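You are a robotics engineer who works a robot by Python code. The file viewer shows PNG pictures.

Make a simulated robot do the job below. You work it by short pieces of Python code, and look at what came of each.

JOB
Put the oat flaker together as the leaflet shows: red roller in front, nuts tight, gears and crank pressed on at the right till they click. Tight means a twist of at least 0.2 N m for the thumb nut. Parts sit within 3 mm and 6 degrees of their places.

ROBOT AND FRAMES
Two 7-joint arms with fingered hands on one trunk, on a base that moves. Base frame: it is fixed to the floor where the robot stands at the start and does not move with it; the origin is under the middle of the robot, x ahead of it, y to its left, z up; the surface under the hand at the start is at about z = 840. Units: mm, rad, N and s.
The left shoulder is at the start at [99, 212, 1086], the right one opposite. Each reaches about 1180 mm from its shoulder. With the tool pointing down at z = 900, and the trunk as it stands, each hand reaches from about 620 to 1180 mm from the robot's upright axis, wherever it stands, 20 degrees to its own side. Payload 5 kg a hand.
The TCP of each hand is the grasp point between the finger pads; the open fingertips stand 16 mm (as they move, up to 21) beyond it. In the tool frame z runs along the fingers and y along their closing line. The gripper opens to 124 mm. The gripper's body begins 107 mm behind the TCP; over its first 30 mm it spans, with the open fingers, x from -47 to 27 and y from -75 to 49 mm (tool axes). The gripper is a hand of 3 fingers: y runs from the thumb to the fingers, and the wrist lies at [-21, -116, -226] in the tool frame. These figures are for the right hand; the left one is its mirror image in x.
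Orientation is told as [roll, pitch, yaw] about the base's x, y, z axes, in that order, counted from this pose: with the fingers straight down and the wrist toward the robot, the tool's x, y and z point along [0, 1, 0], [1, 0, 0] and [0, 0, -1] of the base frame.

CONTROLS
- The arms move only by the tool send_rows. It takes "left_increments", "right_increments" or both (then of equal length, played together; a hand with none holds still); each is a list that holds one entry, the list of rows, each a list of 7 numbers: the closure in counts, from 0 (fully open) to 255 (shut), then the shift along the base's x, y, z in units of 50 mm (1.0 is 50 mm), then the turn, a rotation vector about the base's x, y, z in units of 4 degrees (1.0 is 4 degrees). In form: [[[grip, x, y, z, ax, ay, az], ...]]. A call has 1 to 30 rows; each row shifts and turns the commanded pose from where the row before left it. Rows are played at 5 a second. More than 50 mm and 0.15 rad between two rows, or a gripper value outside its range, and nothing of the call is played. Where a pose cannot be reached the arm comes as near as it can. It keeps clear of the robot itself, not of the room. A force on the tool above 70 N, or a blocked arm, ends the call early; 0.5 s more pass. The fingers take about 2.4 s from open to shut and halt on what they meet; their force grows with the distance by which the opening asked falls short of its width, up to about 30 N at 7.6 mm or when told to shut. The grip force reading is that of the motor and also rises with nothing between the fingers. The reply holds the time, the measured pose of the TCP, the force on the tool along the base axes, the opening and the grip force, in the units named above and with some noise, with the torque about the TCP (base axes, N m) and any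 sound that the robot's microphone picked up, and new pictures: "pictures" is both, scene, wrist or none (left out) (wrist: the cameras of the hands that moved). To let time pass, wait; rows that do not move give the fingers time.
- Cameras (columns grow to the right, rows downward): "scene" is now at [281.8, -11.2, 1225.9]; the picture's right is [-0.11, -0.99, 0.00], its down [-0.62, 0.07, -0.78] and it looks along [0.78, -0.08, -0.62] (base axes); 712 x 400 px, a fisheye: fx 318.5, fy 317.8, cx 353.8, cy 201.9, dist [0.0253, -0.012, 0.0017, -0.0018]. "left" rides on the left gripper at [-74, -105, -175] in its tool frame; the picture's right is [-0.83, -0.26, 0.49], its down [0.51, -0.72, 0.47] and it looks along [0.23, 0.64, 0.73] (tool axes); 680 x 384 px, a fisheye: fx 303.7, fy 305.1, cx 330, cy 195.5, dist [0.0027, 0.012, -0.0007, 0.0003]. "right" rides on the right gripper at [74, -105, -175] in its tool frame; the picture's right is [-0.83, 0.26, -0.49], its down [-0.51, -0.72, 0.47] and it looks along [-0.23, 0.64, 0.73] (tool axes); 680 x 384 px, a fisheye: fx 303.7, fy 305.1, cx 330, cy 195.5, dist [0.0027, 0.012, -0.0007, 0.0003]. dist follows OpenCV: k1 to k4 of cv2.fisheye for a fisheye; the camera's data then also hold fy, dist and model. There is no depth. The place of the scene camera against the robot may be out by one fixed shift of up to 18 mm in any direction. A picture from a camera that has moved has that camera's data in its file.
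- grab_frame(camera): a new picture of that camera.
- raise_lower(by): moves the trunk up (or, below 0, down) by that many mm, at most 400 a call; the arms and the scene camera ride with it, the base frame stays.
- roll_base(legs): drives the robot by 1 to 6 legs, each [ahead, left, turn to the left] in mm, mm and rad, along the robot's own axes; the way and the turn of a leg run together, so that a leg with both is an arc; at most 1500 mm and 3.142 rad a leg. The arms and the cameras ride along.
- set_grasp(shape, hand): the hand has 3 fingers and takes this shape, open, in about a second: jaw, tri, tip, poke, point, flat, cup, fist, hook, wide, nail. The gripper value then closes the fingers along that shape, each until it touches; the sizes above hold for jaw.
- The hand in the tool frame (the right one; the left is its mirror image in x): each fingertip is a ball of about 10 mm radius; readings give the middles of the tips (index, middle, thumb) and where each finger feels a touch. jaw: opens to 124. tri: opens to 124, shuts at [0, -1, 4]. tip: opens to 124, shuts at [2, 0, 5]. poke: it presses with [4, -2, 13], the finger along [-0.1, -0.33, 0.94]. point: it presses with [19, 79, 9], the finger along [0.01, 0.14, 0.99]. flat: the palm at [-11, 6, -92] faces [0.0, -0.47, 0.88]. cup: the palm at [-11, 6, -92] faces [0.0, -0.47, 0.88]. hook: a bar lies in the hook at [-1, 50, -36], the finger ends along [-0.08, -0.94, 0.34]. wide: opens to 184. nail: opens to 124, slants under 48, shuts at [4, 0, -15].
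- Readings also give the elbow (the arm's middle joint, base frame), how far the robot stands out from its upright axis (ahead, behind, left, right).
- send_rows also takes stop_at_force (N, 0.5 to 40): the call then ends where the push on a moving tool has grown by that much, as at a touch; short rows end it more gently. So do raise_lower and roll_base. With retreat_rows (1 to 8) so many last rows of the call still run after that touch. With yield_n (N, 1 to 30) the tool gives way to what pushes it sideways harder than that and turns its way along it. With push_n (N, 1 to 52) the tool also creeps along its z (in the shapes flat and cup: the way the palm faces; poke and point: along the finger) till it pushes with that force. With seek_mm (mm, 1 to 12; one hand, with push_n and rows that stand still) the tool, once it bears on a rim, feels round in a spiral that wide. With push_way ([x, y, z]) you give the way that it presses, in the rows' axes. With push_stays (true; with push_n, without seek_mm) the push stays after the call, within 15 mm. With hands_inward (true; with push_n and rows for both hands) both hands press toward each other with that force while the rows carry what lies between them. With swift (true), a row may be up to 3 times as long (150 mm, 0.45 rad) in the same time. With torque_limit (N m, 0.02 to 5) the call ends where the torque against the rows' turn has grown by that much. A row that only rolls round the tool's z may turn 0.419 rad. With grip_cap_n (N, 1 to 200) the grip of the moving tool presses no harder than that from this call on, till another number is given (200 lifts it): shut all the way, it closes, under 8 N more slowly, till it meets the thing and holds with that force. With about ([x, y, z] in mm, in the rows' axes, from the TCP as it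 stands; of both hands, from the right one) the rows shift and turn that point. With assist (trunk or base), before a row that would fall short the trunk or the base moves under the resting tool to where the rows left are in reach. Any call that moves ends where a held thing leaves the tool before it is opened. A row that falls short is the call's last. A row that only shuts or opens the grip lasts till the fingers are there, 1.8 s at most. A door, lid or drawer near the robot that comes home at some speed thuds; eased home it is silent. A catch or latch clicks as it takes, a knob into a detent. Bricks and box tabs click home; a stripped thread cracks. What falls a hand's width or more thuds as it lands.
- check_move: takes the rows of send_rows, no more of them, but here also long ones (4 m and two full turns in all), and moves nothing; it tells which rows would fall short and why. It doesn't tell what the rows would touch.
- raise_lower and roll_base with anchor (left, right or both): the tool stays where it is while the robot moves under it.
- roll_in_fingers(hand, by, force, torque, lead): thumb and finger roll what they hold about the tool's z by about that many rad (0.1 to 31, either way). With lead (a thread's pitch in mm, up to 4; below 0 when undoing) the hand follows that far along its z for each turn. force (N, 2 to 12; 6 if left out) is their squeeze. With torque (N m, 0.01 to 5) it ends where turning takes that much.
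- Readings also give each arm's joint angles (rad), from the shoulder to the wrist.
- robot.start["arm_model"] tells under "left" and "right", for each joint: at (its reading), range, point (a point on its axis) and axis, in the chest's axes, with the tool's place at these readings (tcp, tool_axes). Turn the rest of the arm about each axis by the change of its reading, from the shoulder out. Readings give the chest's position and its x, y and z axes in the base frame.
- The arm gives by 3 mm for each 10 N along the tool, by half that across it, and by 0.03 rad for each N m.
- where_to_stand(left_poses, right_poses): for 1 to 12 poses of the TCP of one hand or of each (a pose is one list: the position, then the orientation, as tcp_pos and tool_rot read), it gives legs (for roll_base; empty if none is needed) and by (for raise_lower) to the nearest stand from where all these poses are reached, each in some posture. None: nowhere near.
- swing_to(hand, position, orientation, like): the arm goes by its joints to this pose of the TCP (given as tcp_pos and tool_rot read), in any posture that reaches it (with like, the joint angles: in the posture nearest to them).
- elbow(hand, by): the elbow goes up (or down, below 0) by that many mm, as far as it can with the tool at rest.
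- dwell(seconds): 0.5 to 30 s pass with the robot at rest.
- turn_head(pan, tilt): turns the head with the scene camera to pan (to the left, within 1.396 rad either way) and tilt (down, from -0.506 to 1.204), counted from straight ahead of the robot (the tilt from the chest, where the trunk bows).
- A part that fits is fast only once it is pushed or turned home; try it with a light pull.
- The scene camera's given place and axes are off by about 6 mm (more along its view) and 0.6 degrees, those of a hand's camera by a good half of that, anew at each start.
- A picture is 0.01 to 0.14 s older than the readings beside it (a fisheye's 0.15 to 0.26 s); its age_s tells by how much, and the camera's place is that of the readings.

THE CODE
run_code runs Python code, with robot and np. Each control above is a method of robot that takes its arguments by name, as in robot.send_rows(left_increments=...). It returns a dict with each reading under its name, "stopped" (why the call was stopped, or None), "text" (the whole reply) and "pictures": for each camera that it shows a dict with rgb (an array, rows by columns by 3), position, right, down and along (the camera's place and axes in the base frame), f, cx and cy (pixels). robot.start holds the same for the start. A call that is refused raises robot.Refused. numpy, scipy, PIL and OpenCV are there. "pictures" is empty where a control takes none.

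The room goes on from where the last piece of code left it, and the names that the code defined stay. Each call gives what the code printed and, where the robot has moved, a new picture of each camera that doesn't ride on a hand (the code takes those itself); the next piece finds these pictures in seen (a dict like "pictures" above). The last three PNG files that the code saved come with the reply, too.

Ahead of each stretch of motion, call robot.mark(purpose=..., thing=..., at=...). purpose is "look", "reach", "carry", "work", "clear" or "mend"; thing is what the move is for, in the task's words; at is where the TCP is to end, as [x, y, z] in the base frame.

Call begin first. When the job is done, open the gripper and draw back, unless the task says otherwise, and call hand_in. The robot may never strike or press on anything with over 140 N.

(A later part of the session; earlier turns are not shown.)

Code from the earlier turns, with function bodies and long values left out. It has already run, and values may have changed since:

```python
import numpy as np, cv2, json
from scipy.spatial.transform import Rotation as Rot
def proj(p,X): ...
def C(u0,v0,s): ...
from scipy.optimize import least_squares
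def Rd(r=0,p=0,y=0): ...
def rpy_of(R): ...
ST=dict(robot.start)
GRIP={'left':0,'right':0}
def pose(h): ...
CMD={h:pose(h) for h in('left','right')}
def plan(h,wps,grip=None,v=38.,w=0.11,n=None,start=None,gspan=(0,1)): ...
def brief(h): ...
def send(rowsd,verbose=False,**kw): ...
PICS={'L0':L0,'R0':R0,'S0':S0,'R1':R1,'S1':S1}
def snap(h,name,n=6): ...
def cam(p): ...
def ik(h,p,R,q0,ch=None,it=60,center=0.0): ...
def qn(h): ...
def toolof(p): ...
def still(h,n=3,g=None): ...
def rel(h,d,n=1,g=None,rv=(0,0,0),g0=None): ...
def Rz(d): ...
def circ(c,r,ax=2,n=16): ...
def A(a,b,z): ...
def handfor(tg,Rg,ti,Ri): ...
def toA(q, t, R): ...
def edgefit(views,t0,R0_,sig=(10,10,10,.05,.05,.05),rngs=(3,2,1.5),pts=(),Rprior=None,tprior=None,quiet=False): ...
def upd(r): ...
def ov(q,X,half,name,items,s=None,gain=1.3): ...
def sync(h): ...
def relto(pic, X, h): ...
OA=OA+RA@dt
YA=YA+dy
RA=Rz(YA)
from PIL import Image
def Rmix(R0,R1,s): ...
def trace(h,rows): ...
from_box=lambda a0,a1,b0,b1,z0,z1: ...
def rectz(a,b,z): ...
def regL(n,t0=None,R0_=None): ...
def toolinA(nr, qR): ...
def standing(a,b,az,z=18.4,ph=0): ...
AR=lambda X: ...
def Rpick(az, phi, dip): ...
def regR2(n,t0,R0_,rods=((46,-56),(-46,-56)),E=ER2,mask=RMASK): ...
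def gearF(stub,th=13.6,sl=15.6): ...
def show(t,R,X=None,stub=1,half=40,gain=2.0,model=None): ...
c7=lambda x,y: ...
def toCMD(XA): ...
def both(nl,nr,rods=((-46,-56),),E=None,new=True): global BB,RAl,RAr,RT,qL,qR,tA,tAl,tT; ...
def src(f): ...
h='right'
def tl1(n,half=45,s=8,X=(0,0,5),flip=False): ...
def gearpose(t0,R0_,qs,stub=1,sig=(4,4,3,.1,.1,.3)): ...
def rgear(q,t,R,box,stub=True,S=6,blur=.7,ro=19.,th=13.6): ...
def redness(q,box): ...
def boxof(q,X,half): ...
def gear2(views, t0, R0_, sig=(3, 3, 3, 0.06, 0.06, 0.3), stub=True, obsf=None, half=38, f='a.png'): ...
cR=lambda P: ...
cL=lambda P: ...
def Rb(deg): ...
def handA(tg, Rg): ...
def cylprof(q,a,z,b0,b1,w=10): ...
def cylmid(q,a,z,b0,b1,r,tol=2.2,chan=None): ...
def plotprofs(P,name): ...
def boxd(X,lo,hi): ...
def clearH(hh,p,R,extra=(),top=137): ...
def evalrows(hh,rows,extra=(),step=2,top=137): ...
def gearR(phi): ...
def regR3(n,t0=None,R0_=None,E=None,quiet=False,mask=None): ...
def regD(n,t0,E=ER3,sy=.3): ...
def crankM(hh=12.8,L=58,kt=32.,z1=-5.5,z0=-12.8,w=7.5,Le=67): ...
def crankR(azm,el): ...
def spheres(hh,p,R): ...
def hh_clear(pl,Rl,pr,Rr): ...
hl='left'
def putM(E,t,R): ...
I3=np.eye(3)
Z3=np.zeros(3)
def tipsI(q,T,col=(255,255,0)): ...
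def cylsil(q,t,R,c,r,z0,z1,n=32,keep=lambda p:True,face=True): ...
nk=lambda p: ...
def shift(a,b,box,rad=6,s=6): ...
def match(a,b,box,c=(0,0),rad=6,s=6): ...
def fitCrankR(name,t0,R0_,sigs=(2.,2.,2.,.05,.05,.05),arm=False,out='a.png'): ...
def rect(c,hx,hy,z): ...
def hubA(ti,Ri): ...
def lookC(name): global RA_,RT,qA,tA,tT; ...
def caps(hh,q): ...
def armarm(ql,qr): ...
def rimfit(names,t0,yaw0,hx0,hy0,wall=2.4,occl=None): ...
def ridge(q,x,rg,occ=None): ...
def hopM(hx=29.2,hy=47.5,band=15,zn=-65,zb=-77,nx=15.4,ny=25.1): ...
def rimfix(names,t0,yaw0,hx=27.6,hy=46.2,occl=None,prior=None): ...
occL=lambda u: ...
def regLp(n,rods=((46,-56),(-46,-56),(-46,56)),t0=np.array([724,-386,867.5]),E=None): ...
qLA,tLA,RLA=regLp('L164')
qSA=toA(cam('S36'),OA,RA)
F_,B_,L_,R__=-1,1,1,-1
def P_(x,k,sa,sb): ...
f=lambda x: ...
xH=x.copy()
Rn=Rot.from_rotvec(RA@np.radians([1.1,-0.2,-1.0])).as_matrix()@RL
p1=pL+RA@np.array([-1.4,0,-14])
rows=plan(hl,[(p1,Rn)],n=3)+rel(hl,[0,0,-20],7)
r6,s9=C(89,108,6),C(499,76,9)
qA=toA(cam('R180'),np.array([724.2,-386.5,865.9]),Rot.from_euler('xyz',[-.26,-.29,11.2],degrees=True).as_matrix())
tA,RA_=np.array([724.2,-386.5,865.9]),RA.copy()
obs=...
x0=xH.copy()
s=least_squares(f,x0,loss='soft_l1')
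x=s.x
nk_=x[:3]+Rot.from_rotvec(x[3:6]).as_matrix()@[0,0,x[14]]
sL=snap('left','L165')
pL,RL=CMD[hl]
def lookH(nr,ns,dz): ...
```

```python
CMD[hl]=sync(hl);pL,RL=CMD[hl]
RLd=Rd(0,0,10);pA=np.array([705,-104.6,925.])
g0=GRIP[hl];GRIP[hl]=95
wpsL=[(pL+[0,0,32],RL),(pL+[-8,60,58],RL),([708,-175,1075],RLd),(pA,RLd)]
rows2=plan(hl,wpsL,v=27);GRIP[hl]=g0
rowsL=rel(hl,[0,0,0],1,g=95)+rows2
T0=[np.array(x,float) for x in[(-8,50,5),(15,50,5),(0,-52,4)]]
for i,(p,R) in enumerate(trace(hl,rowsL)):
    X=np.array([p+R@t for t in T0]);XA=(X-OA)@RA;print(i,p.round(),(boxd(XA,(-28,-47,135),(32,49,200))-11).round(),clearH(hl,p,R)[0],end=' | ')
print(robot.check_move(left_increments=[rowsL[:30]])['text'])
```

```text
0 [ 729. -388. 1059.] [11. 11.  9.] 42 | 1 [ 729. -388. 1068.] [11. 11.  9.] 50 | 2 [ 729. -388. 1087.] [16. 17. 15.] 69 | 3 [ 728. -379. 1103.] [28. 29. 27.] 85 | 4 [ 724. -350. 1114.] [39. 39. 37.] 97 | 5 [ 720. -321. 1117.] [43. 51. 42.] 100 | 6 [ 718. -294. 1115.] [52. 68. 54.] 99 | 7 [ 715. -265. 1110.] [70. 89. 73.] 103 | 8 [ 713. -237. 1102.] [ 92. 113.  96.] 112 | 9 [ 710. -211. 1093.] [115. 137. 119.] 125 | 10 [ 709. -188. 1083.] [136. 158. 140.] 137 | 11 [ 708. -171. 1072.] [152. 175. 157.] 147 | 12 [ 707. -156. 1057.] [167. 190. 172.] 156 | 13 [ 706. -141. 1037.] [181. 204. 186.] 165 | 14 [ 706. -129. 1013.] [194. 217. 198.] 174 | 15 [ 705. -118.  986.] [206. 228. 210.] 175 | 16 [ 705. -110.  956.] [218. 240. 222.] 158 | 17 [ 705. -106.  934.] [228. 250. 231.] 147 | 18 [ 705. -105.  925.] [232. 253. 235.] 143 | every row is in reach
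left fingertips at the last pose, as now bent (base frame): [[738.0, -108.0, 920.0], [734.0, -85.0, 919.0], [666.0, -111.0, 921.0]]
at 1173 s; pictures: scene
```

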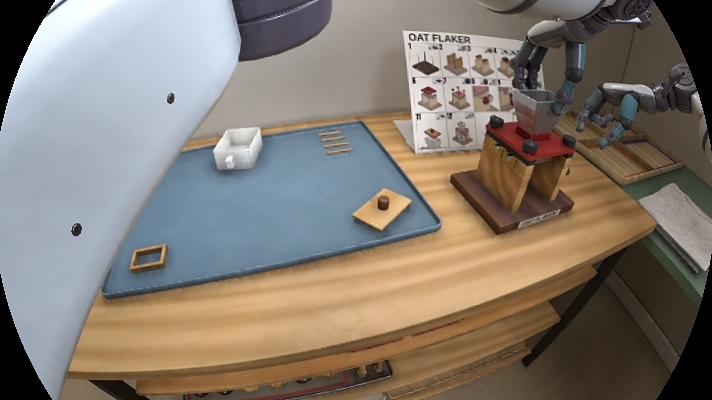

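```python
robot.mark(purpose='clear',thing='hopper',at=(pL+[-8,60,58]).round().tolist())
r=send({hl:rowsL[:5]}) if False else None
r=send({hl:rowsL[:1]})
robot.mark(purpose='reach',thing='lid',at=[705,-105,875])
r=send({hl:rowsL[1:]})
r=upd(robot.set_grasp(shape='tip',hand='left'));GRIP[hl]=0;brief(hl)
sL=snap('left','L166');sS=snap('scene','S39');sR=snap('right','R182')
Image.fromarray(sR['rgb']).resize((1360,768)).save('a.png');Image.fromarray(sL['rgb']).resize((1360,768)).save('b.png')
```

```text
>> ["left joints allow a turn about the tool's z of: [2.269, -0.349]"]
left: t=1175.0 pos=[727.9, -389.0, 1058.6] rpy=[0.6, -0.2, 10.3] F=[0.2, -0.7, 0.1] T=[0.0, 0.02, 0.03] open=75.5 gf=0.1
DEV left [-5.   0.7  0.9] 0.006
  >> ["left joints allow a turn about the tool's z of: [4.363, -1.92]"]
left: t=1179.0 pos=[700.0, -103.9, 925.9] rpy=[0.3, 0.0, 10.0] F=[-0.1, 0.3, 0.0] T=[-0.04, -0.03, 0.02] open=76.3 gf=0.1
left: t=1179.9 pos=[700.2, -103.8, 926.0] rpy=[0.3, 0.0, 10.1] F=[-0.2, -0.4, 0.6] T=[0.02, 0.0, 0.06] open=121.4 gf=0.1
at 1180 s; pictures: scene, a.png, b.png
```

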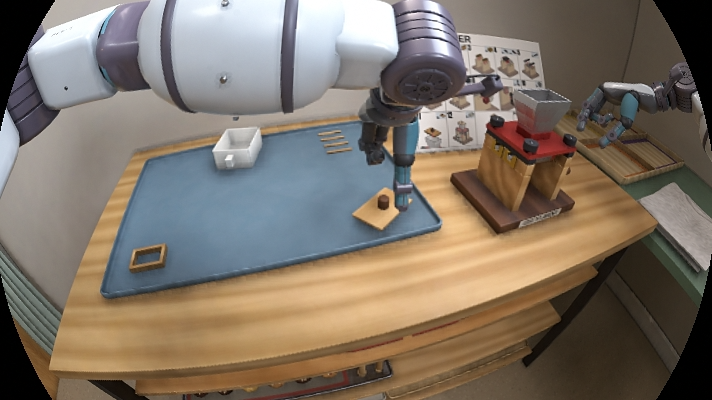

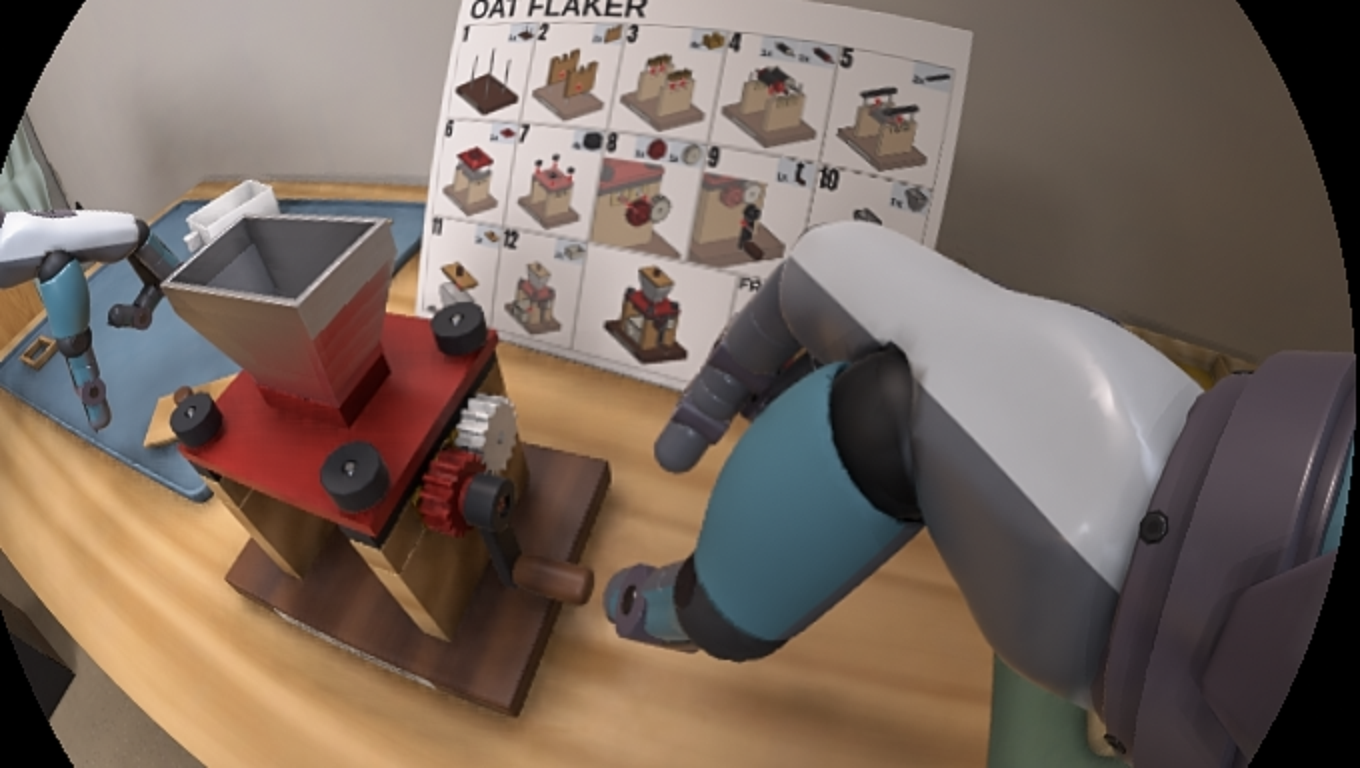

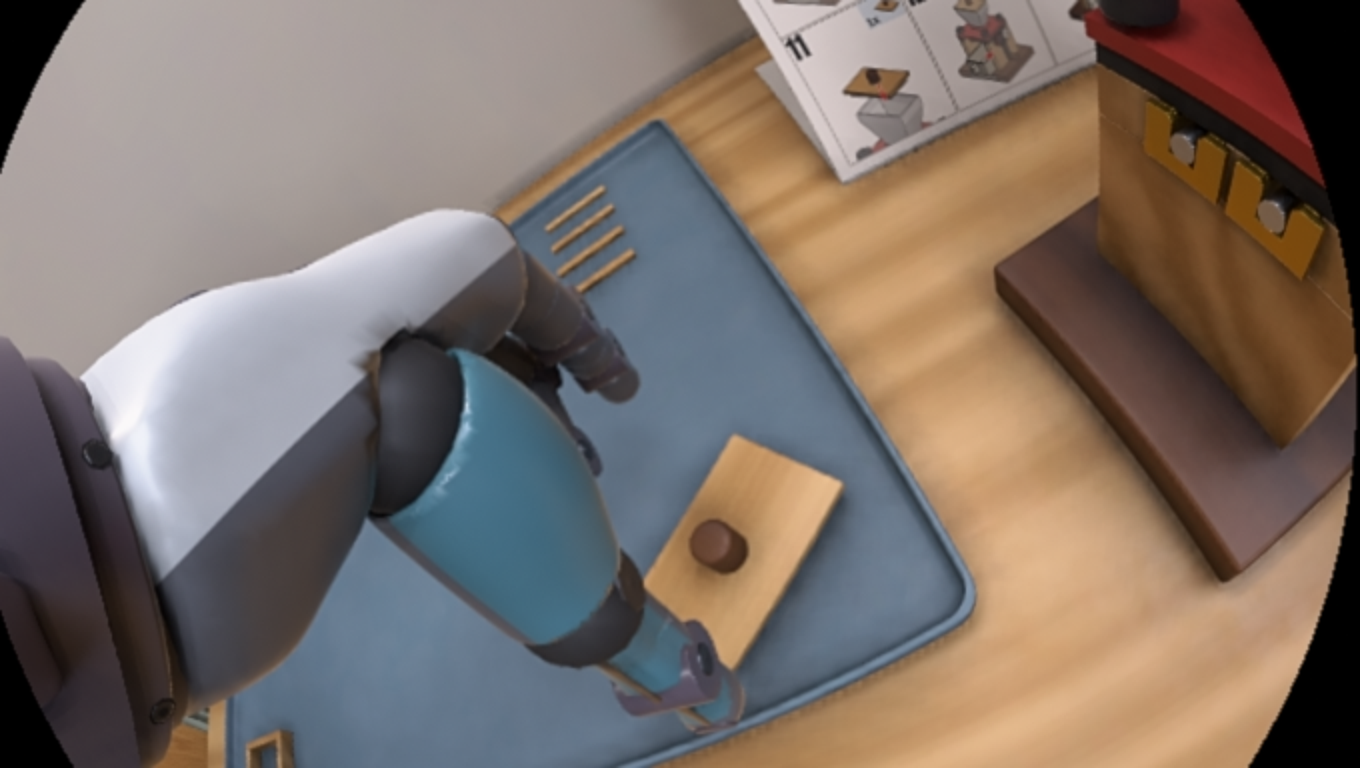

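```python
def lidM(hx=30.8,hy=49.5,th=5,kr=10,kh=19):
    return rect((0,0),hx,hy,0)+rect((0,0),hx,hy,-th)+circ((0,0,0),kr,n=20)+circ((0,0,kh),kr,n=20)
tD,yD=np.array([704.8,-105,859.]),45.
q1,q2,q3=cam('L166'),cam('S33'),cam('R167')
t_,R_=tD,Rz(yD)
E1=[((30.8,-45,0),(30.8,25,0)),((-28,-49.5,0),(28,-49.5,0))]
E2=[((30.8,-45,0),(30.8,45,0)),((-28,-49.5,0),(28,-49.5,0))]
ml=ov(q1,tD+[0,0,5],60,'a.png',[(lidM(),t_,R_,(0,255,0))],s=6,gain=1.4)
ms=ov(q2,tD+[0,0,5],36,'b.png',[(lidM(),t_,R_,(0,255,0))],s=10,gain=1.4)
mr=ov(q3,tD+[0,0,5],40,'c.png',[(lidM(),t_,R_,(0,255,0))],s=9,gain=1.4)
```

```text
a.png u0,v0,s 302 214 6
b.png u0,v0,s 347 169 10
c.png u0,v0,s 365 299 9
at 1180 s; pictures: a.png, b.png, c.png
```

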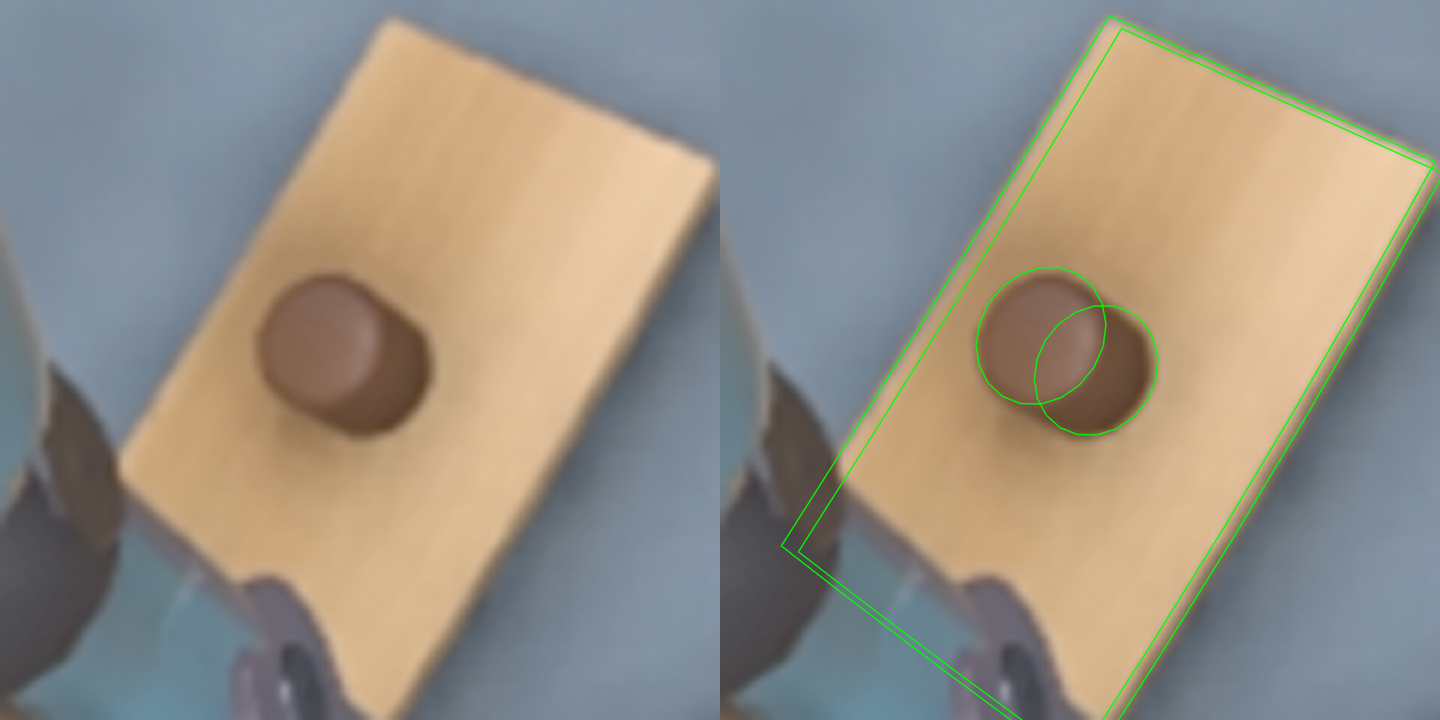

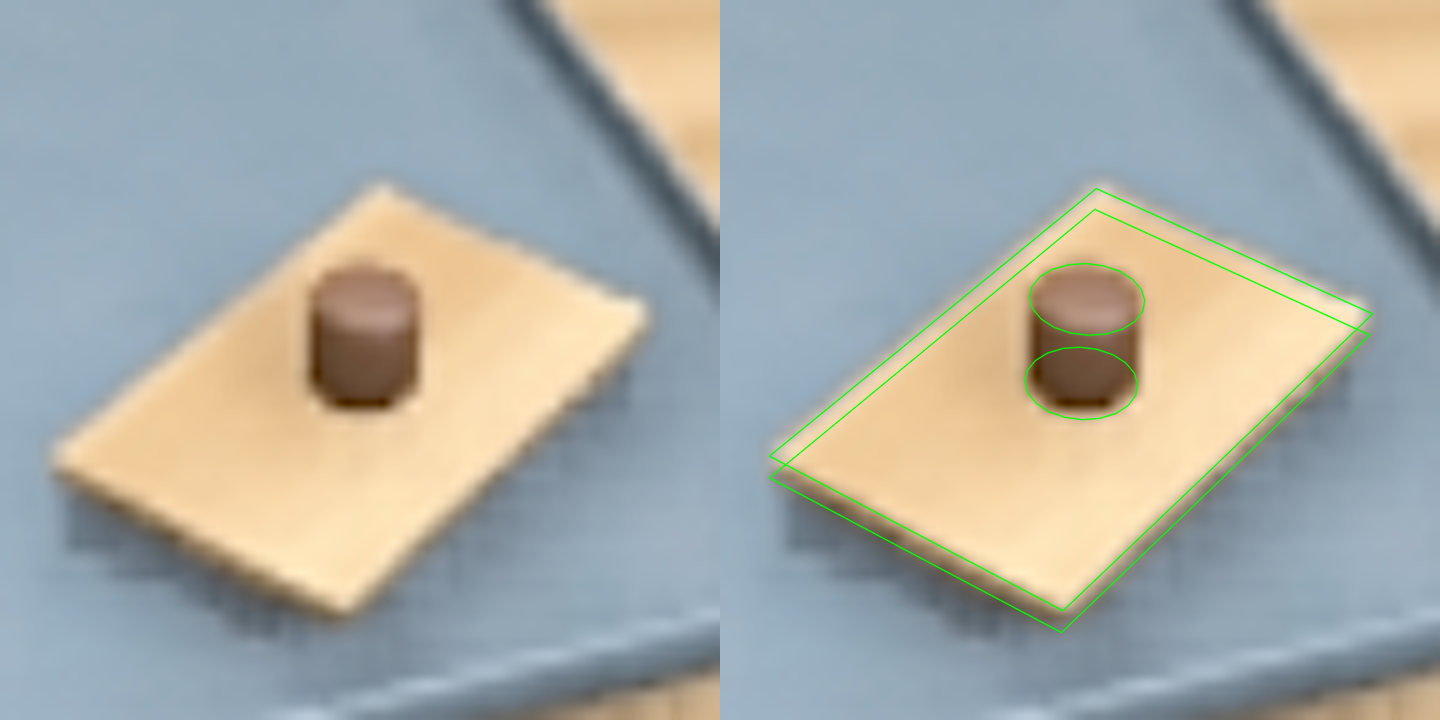

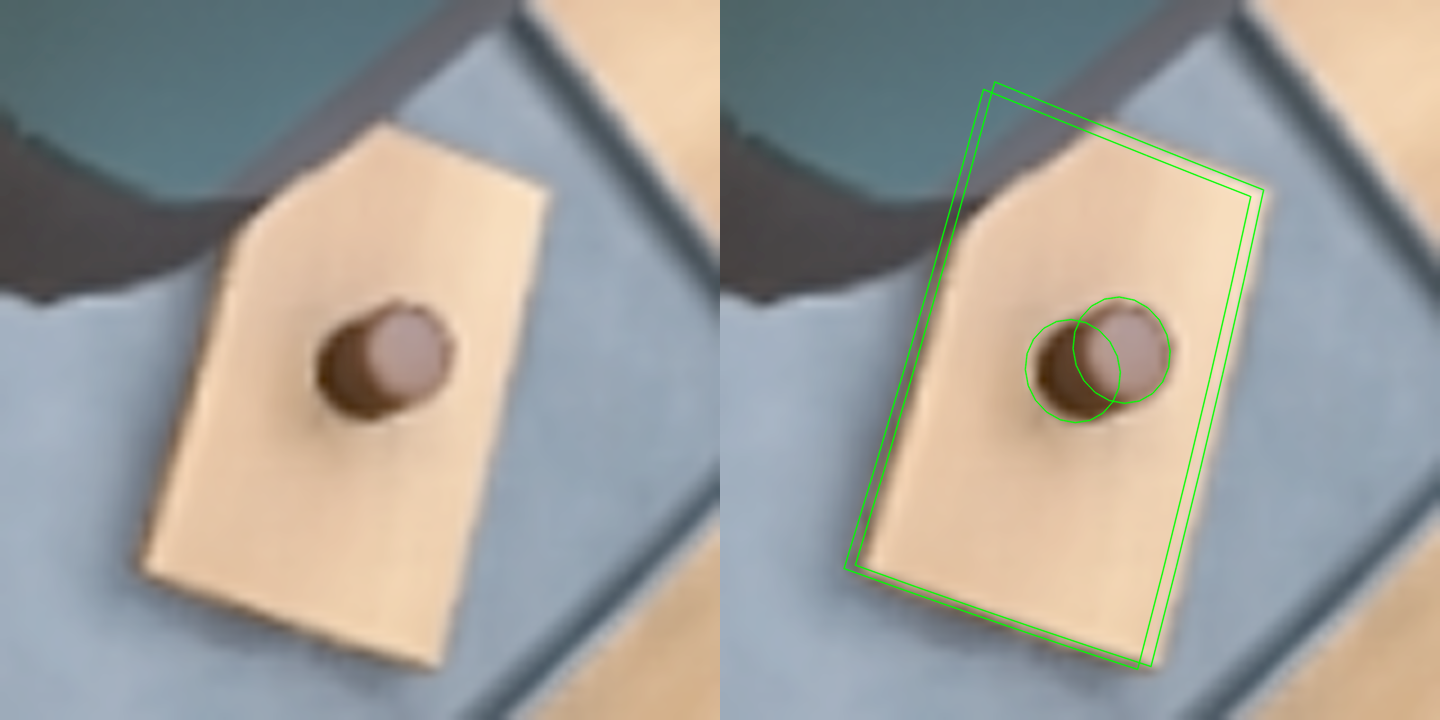

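```python
CMD[hl]=sync(hl);RL=Rd(0,0,10)
PCL=np.array([-1.3,0.2,4.3])
pG=relto(PICS['L166'],np.array([704.7,-104.9,871.3]),hl)-RL@PCL;print(pG)
robot.mark(purpose='reach',thing='lid',at=pG.round().tolist())
r=send({hl:plan(hl,[(pG+[0,0,12],RL),(pG,RL)],grip=178,v=7,gspan=(0,.85))},stop_at_force=4)
print(ST['left_fingertips'])
sL=snap('left','L167');sS=snap('scene','S40');q1,q2=cam('L167'),cam('S40')
tl,Rtl=toolof(sL);T=[tl+Rtl@np.array(x) for x in ST['left_fingertips']]
ml=ov(q1,tD+[0,0,10],75,'a.png',[(lidM(kr=9.7,kh=18),tD,Rz(yD),(0,255,0))]+tipsI(q1,T),s=5,gain=1.4)
ms=ov(q2,tD+[0,0,10],36,'b.png',[(lidM(kr=9.7,kh=18),tD,Rz(yD),(0,255,0))]+tipsI(q2,T),s=10,gain=1.4)
print([np.round(Rtl.T@(x-tD-[0,0,18]),1) for x in T])
```

```text
[ 704.3010565  -103.87566089  875.73255066]
DEV left [ 4.7 -1.8 -0.8] 0.003
  >> ["left joints allow a turn about the tool's z of: [4.363, -1.92]"]
left: t=1182.7 pos=[709.0, -105.7, 874.9] rpy=[-0.2, -0.1, 10.1] F=[0.5, 0.7, 2.9] T=[0.02, -0.11, 0.01] open=39.6 gf=8.2
[[-1.2, 27.0, 6.1], [13.0, -3.9, -58.0], [0.7, -29.2, 2.5]]
a.png u0,v0,s 255 191 5
b.png u0,v0,s 347 167 10
[array([-1.9, 32. ,  8.4]), array([ 12.3,   1.1, -55.7]), array([  0. , -24.2,   4.8])]
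at 1183 s; pictures: scene, a.png, b.png
```

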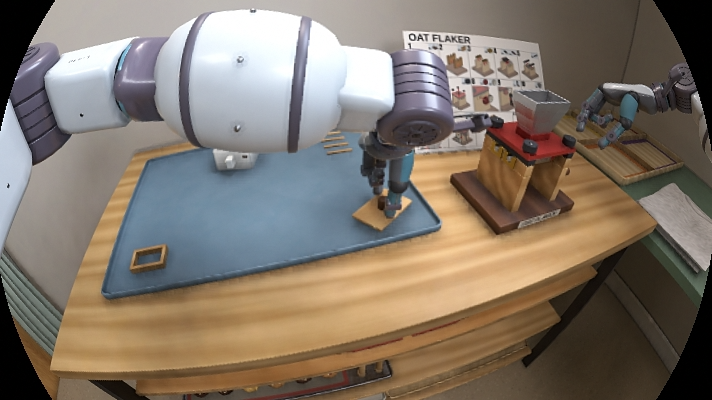

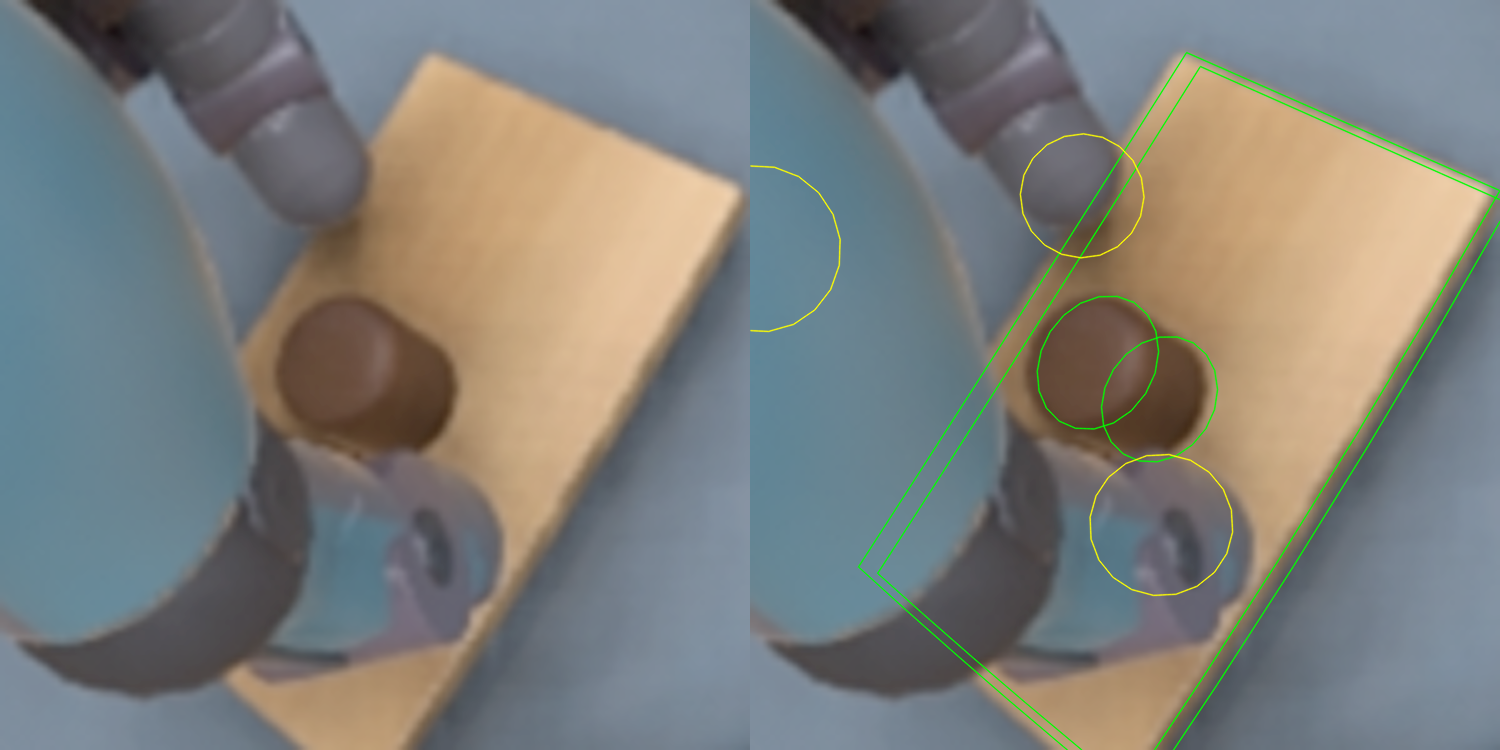

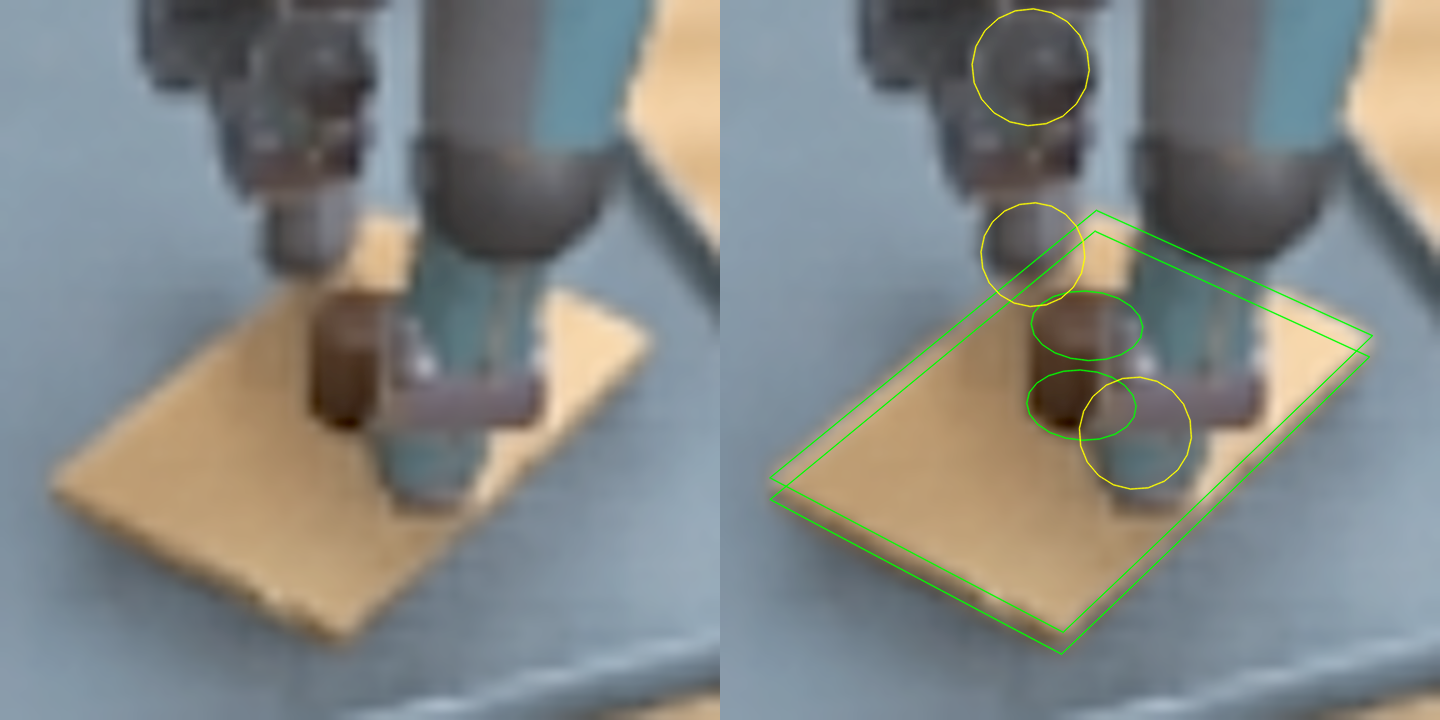

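```python
q1=cam('L167');t_,R_=tD.copy(),Rz(yD)
for it in range(2):
    E=cylsil(q1,t_,R_,(0,0),9.7,0,17.5,keep=lambda p:True,face=False)+[((30.8,-47,0),(30.8,-25,0)),((-28,-49.5,0),(28,-49.5,0)),((-30.8,-45,-4),(-30.8,-10,-4))]
    t_,R_=edgefit([(q1,E)],t_,R_,sig=(4,4,1,.003,.003,.03),rngs=(3,2,1.5),tprior=tD,Rprior=Rz(yD))
kT=Rtl.T@(t_+[0,0,18]-tl);print('knob top in tool',kT.round(1))
d=Rtl@np.array([kT[0]+0.8,kT[1]-0.0,0])+[0,0,1.5];print(d)
r=send({hl:rel(hl,d,2,g=190)})
print(pose(hl)[0]-tl)
sL=snap('left','L168');q1=cam('L168');tl,Rtl=toolof(sL);T=[tl+Rtl@np.array(x) for x in ST['left_fingertips']]
for it in range(2):
    E=cylsil(q1,t_,R_,(0,0),9.7,0,17.5,keep=lambda p:(Rtl.T@R_@p)[1]>-4,face=False)+[((30.8,-47,0),(30.8,-25,0)),((-28,-49.5,0),(28,-49.5,0)),((-30.8,-45,-4),(-30.8,-10,-4))]
    t_,R_=edgefit([(q1,E)],t_,R_,sig=(4,4,1,.003,.003,.03),rngs=(3,2,1.5),tprior=tD,Rprior=Rz(yD))
kT=Rtl.T@(t_+[0,0,18]-tl);print('knob top in tool',kT.round(1),ST['left_fingertips'])
ml=ov(q1,tD+[0,0,10],75,'a.png',[(lidM(kr=9.7,kh=18),t_,R_,(0,255,0))]+tipsI(q1,T),s=5,gain=1.4)
```

```text
efit t [ 706.6 -102.8  858.5] eul [-3.000e-02  5.000e-02  4.529e+01] sd [0.37 0.24 0.61] [0.17 0.17 0.36] n 140 med 0.22
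efit t [ 706.6 -102.8  858.5] eul [-3.00e-02  4.00e-02  4.53e+01] sd [0.37 0.24 0.61] [0.17 0.17 0.36] n 139 med 0.21
knob top in tool [ 2.6 -2.9 -1.9]
[-3.47040279  2.80143588  1.48539443]
DEV left [ 5.2 -1.1 -3.8] 0.005
  >> ["left joints allow a turn about the tool's z of: [4.363, -1.92]"]
left: t=1183.6 pos=[706.0, -102.2, 873.4] rpy=[-0.1, 0.2, 10.1] F=[0.8, -0.3, -0.9] T=[-0.04, -0.01, 0.02] open=27.0 gf=0.1
[-3.89116142  2.6027994  -1.26054112]
efit t [ 707.4 -101.1  858.4] eul [1.000e-02 4.000e-02 4.432e+01] sd [0.4  0.24 0.64] [0.17 0.17 0.38] n 118 med 0.15
efit t [ 707.3 -101.1  858.5] eul [1.000e-02 3.000e-02 4.434e+01] sd [0.4  0.24 0.64] [0.17 0.17 0.38] n 116 med 0.14
knob top in tool [ 1.   1.4 -2.8] [[-2.3, 19.5, 4.0], [11.8, -4.1, -68.7], [0.4, -21.0, 3.9]]
a.png u0,v0,s 256 185 5
at 1184 s; pictures: scene, a.png
```

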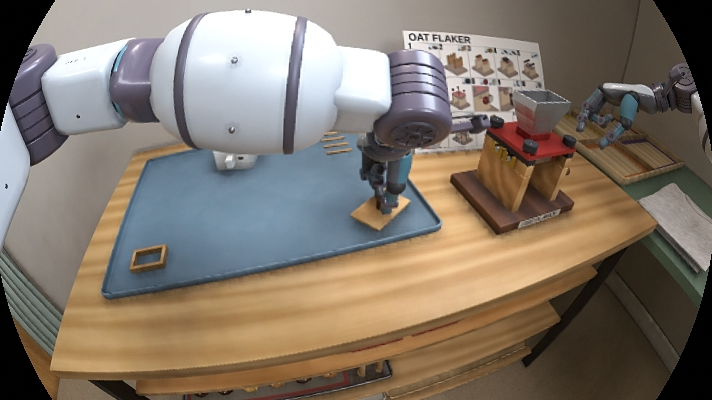

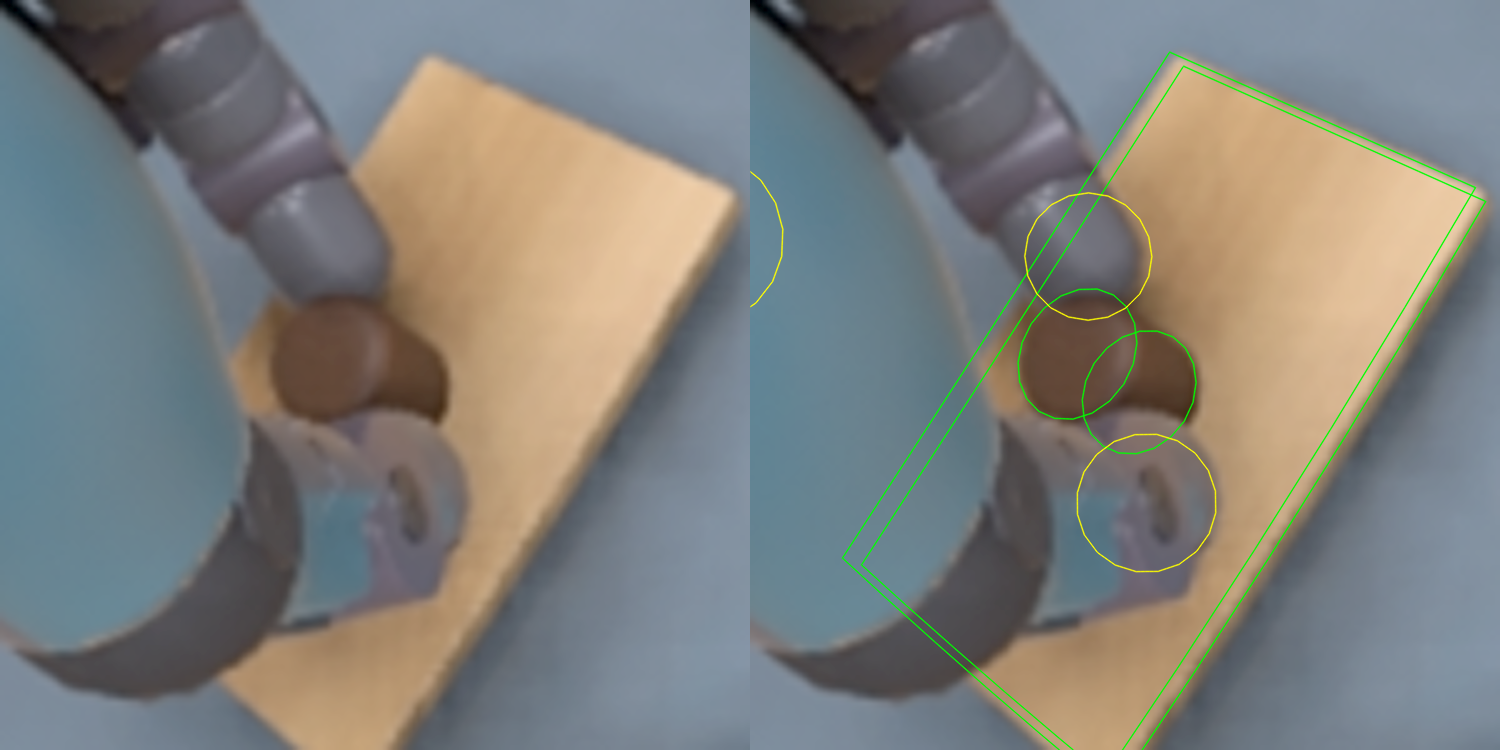

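```python
CMD[hl]=sync(hl)
r=send({hl:rel(hl,Rtl@np.array([1.6,1.0,0]),1,g=200)+still(hl,4,g=255)},grip_cap_n=10)
print(ST['left_fingertips'],ST.get('left_touch'))
if 10<ST['left_opening']<24:
    robot.mark(purpose='carry',thing='lid',at=A(0,0,240).round().tolist())
    CMD[hl]=sync(hl)
    r=send({hl:plan(hl,[(CMD[hl][0]+[0,0,50],None)],v=12)})
    print(ST['left_fingertips'],ST.get('left_touch'))
sL=snap('left','L169');sS=snap('scene','S41');q1,q2=cam('L169'),cam('S41')
tl,Rtl=toolof(sL);t_=tl+Rtl@np.array([-0.5,0,15.5]);R_=Rz(45)
ml=ov(q1,t_+[0,0,10],80,'a.png',[(lidM(kr=9.7,kh=18),t_,R_,(0,255,0))],s=5,gain=1.4)
ms=ov(q2,t_+[0,0,5],40,'b.png',[(lidM(kr=9.7,kh=18),t_,R_,(0,255,0))],s=9,gain=1.4)
```

```text
>> ["left joints allow a turn about the tool's z of: [4.363, -1.92]"]
left: t=1185.6 pos=[706.1, -99.9, 875.3] rpy=[-0.1, 0.1, 10.1] F=[-0.2, 0.9, 0.0] T=[-0.01, -0.01, 0.0] open=13.2 gf=4.8
[[-3.3, 15.6, 6.6], [13.0, -4.4, -68.2], [0.3, -19.3, 3.7]] [[-3.1, 9.9, 6.8], None, [-1.7, -10.3, 4.0]]
DEV left [-0.8 -2.4  0.4] 0.002
  >> ["left joints allow a turn about the tool's z of: [4.363, -1.92]"]
left: t=1187.5 pos=[705.4, -101.8, 925.7] rpy=[-0.1, 0.2, 10.1] F=[-0.2, -0.4, -0.2] T=[0.01, 0.04, -0.03] open=13.2 gf=4.9
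[[-3.3, 15.6, 6.6], [12.5, -2.8, -69.6], [0.3, -19.3, 3.7]] [[-2.5, 8.9, 6.4], None, [-1.9, -10.3, 4.2]]
a.png u0,v0,s 249 180 5
b.png u0,v0,s 342 141 9
at 1187 s; pictures: scene, a.png, b.png
```

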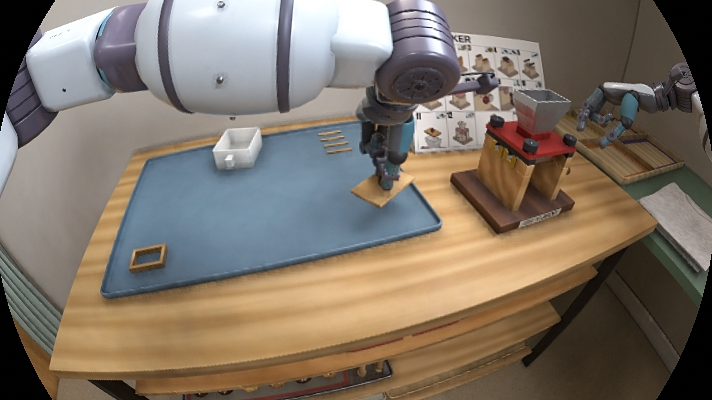

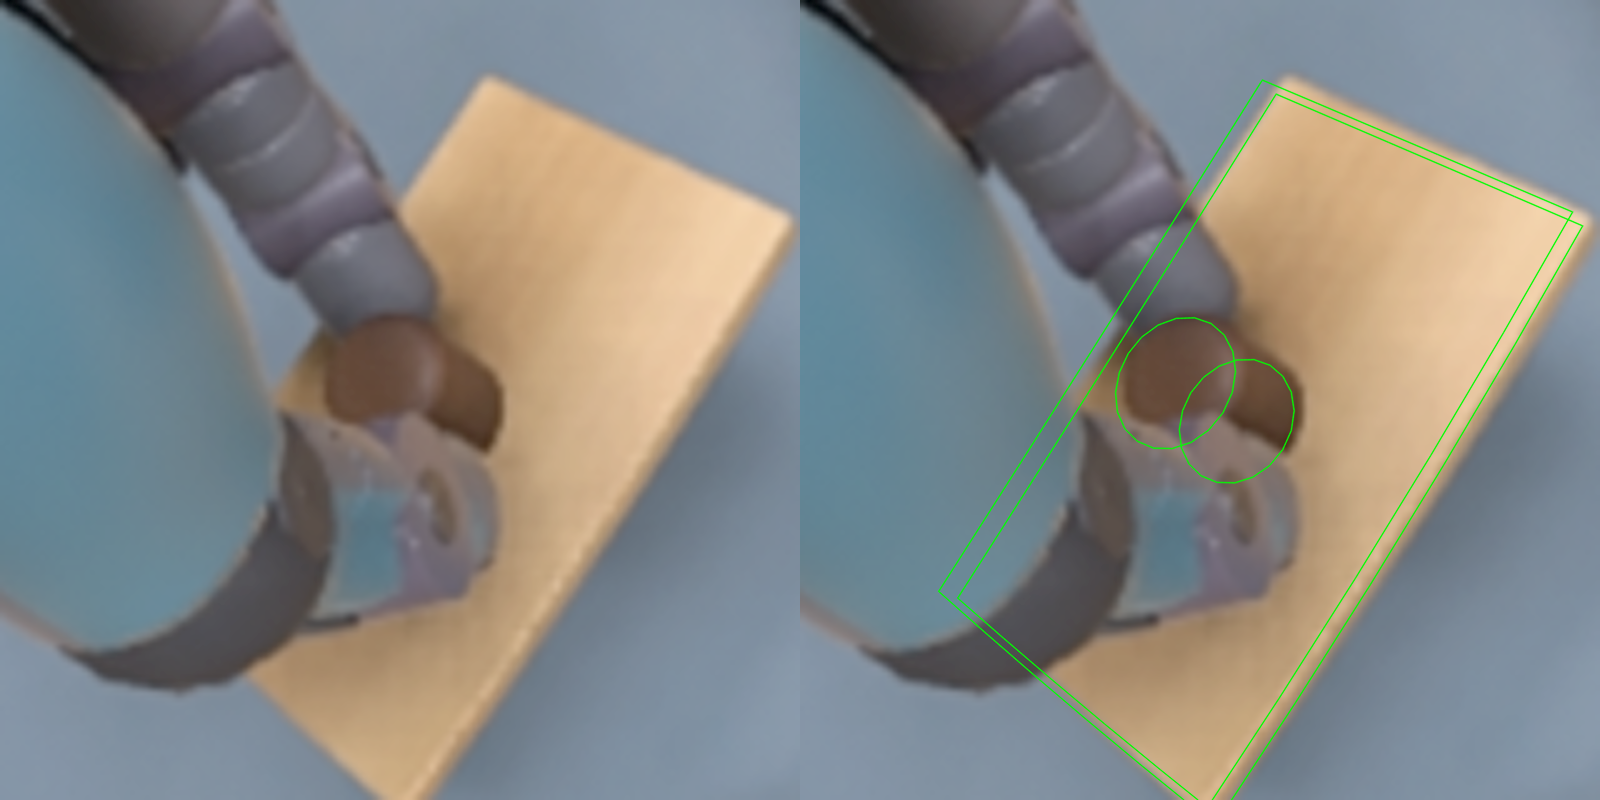

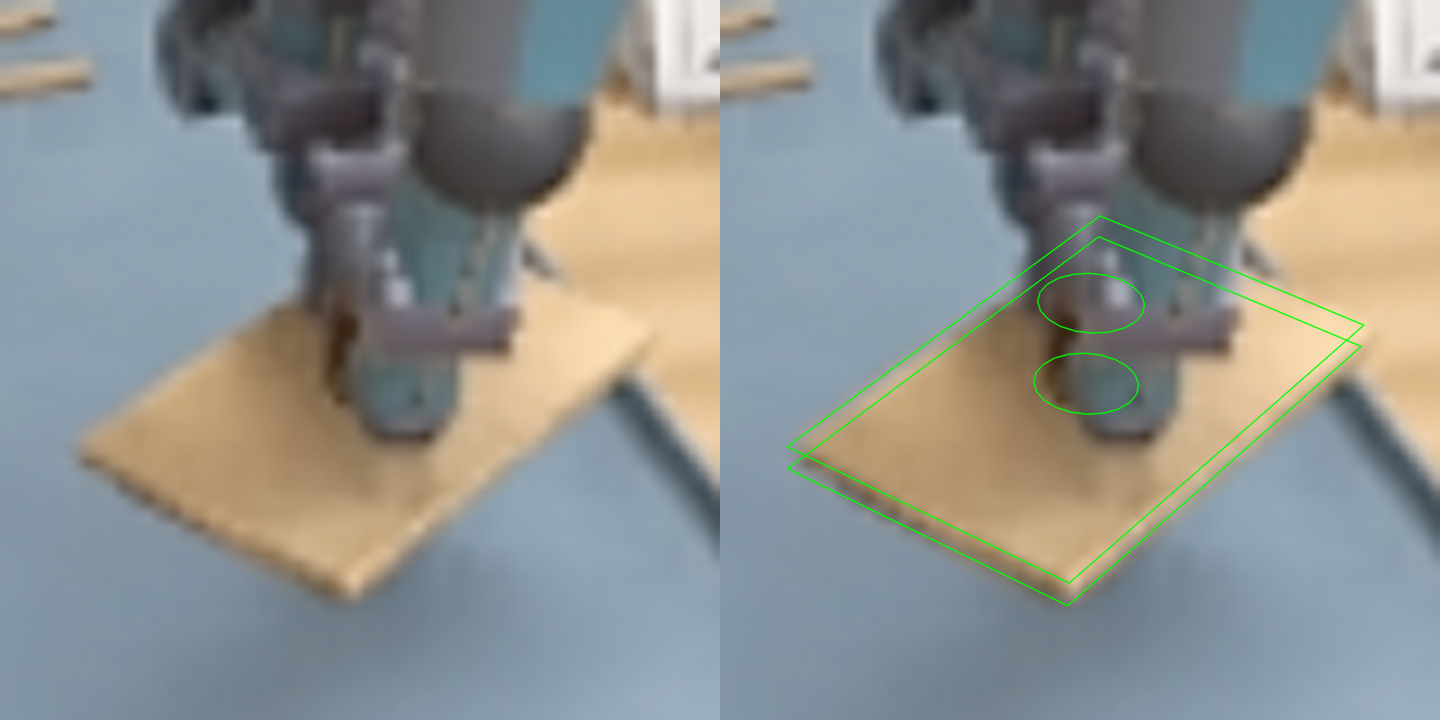

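```python
def fitLid(n,ti,Ri,sig=(2,2,2,.04,.04,.05),out='a.png'):
    q=cam(n);tt,Rt=toolof(PICS[n]);t,R=tt+Rt@ti,Rt@Ri;tp,Rp=t.copy(),R.copy()
    for it in range(3):
        E=[e for e in cylsil(q,t,R,(0,0),9.7,0,17.5,face=False) if proj(q,t+R@e[0])[1]<262]+[((30.8,-47,0),(30.8,-25,0)),((-28,-49.5,0),(28,-49.5,0)),((-30.8,-45,0),(-30.8,45,0)),((-30.8,-45,-4),(-30.8,45,-4)),((-28,49.5,0),(-3,49.5,0))]
        t,R=edgefit([(q,E)],t,R,sig=sig,rngs=(4,2,1.5),tprior=tp,Rprior=Rp,quiet=it<2)
    ov(q,t+[0,0,10],80,out,[(lidM(th=4,kr=9.7,kh=18),t,R,(0,255,0))],s=5,gain=1.4)
    ti,Ri=Rt.T@(t-tt),Rt.T@R;print('lid in tool',ti.round(1));return ti,Ri
tDL,RDL=fitLid('L169',np.array([-2.5,-0.5,16]),Rtl.T@Rz(43.5))
CMD[hl]=sync(hl);pL,RL=CMD[hl]
pD,RD=handfor(A(1.5,1.2,199+12+16),Rz(YA),tDL,RDL);print(pD.round(1),np.degrees(rpy_of(RD)).round(1))
wpsL=[(pL+[2,-30,120],Rmix(RL,RD,.35)),([715,-250,1122],Rmix(RL,RD,.85)),(pD+[-1,35,12],RD),(pD,RD)]
rowsL=plan(hl,wpsL,v=24,w=.06);print(len(rowsL))
Cn=[np.array([sx*31,sy*50,-12]) for sx in(-1,0,1) for sy in(-1,0,1)]
q=qn(hl)
for i,(p,R) in enumerate(trace(hl,rowsL)):
    X=np.array([p+R@(tDL+RDL@c) for c in Cn]);XA=(X-OA)@RA;q,e,a,el=ik(hl,p,R,q,it=8,center=.03)
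    print(i,p.round(),round(min(boxd(XA,(-28,-47,135),(32,49,200)).min(),boxd(XA,(-60,-69,0),(60,69,137)).min())),round(e,1),hh_clear(p,R,*CMD[h])[0],end=' | ')
print(robot.check_move(left_increments=[rowsL[:30]])['text'])
```

```text
efit t [ 703.8 -103.9  911.1] eul [ 0.47  0.65 43.3 ] sd [0.21 0.18 0.4 ] [0.68 0.42 0.33] n 233 med 0.16
a.png u0,v0,s 252 179 5
lid in tool [-2.8 -1.3 14.5]
[ 728.4 -383.4 1107.1] [ -0.1  -0.6 -22.1]
19
0 [ 705. -101.  933.] 154 0.0 368 | 1 [ 705. -103.  952.] 152 0.0 374 | 2 [ 705. -107.  977.] 148 0.0 372 | 3 [ 706. -113. 1001.] 143 0.0 369 | 4 [ 706. -121. 1023.] 135 0.0 366 | 5 [ 707. -129. 1041.] 128 0.0 364 | 6 [ 708. -140. 1058.] 121 0.0 360 | 7 [ 708. -156. 1076.] 112 0.0 353 | 8 [ 710. -176. 1093.] 103 0.0 343 | 9 [ 711. -199. 1107.] 83 0.0 330 | 10 [ 713. -222. 1117.] 64 0.0 316 | 11 [ 715. -245. 1122.] 48 0.0 302 | 12 [ 717. -268. 1122.] 34 0.0 284 | 13 [ 721. -291. 1122.] 29 0.0 264 | 14 [ 724. -315. 1121.] 29 0.0 241 | 15 [ 727. -339. 1120.] 28 0.0 218 | 16 [ 728. -362. 1116.] 24 0.0 195 | 17 [ 728. -377. 1110.] 18 0.0 179 | 18 [ 728. -383. 1107.] 15 0.0 172 | every row is in reach
left fingertips at the last pose, as now bent (base frame): [[743.0, -392.0, 1101.0], [731.0, -369.0, 1175.0], [712.0, -376.0, 1102.0]]
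at 1187 s; pictures: scene, a.png
```

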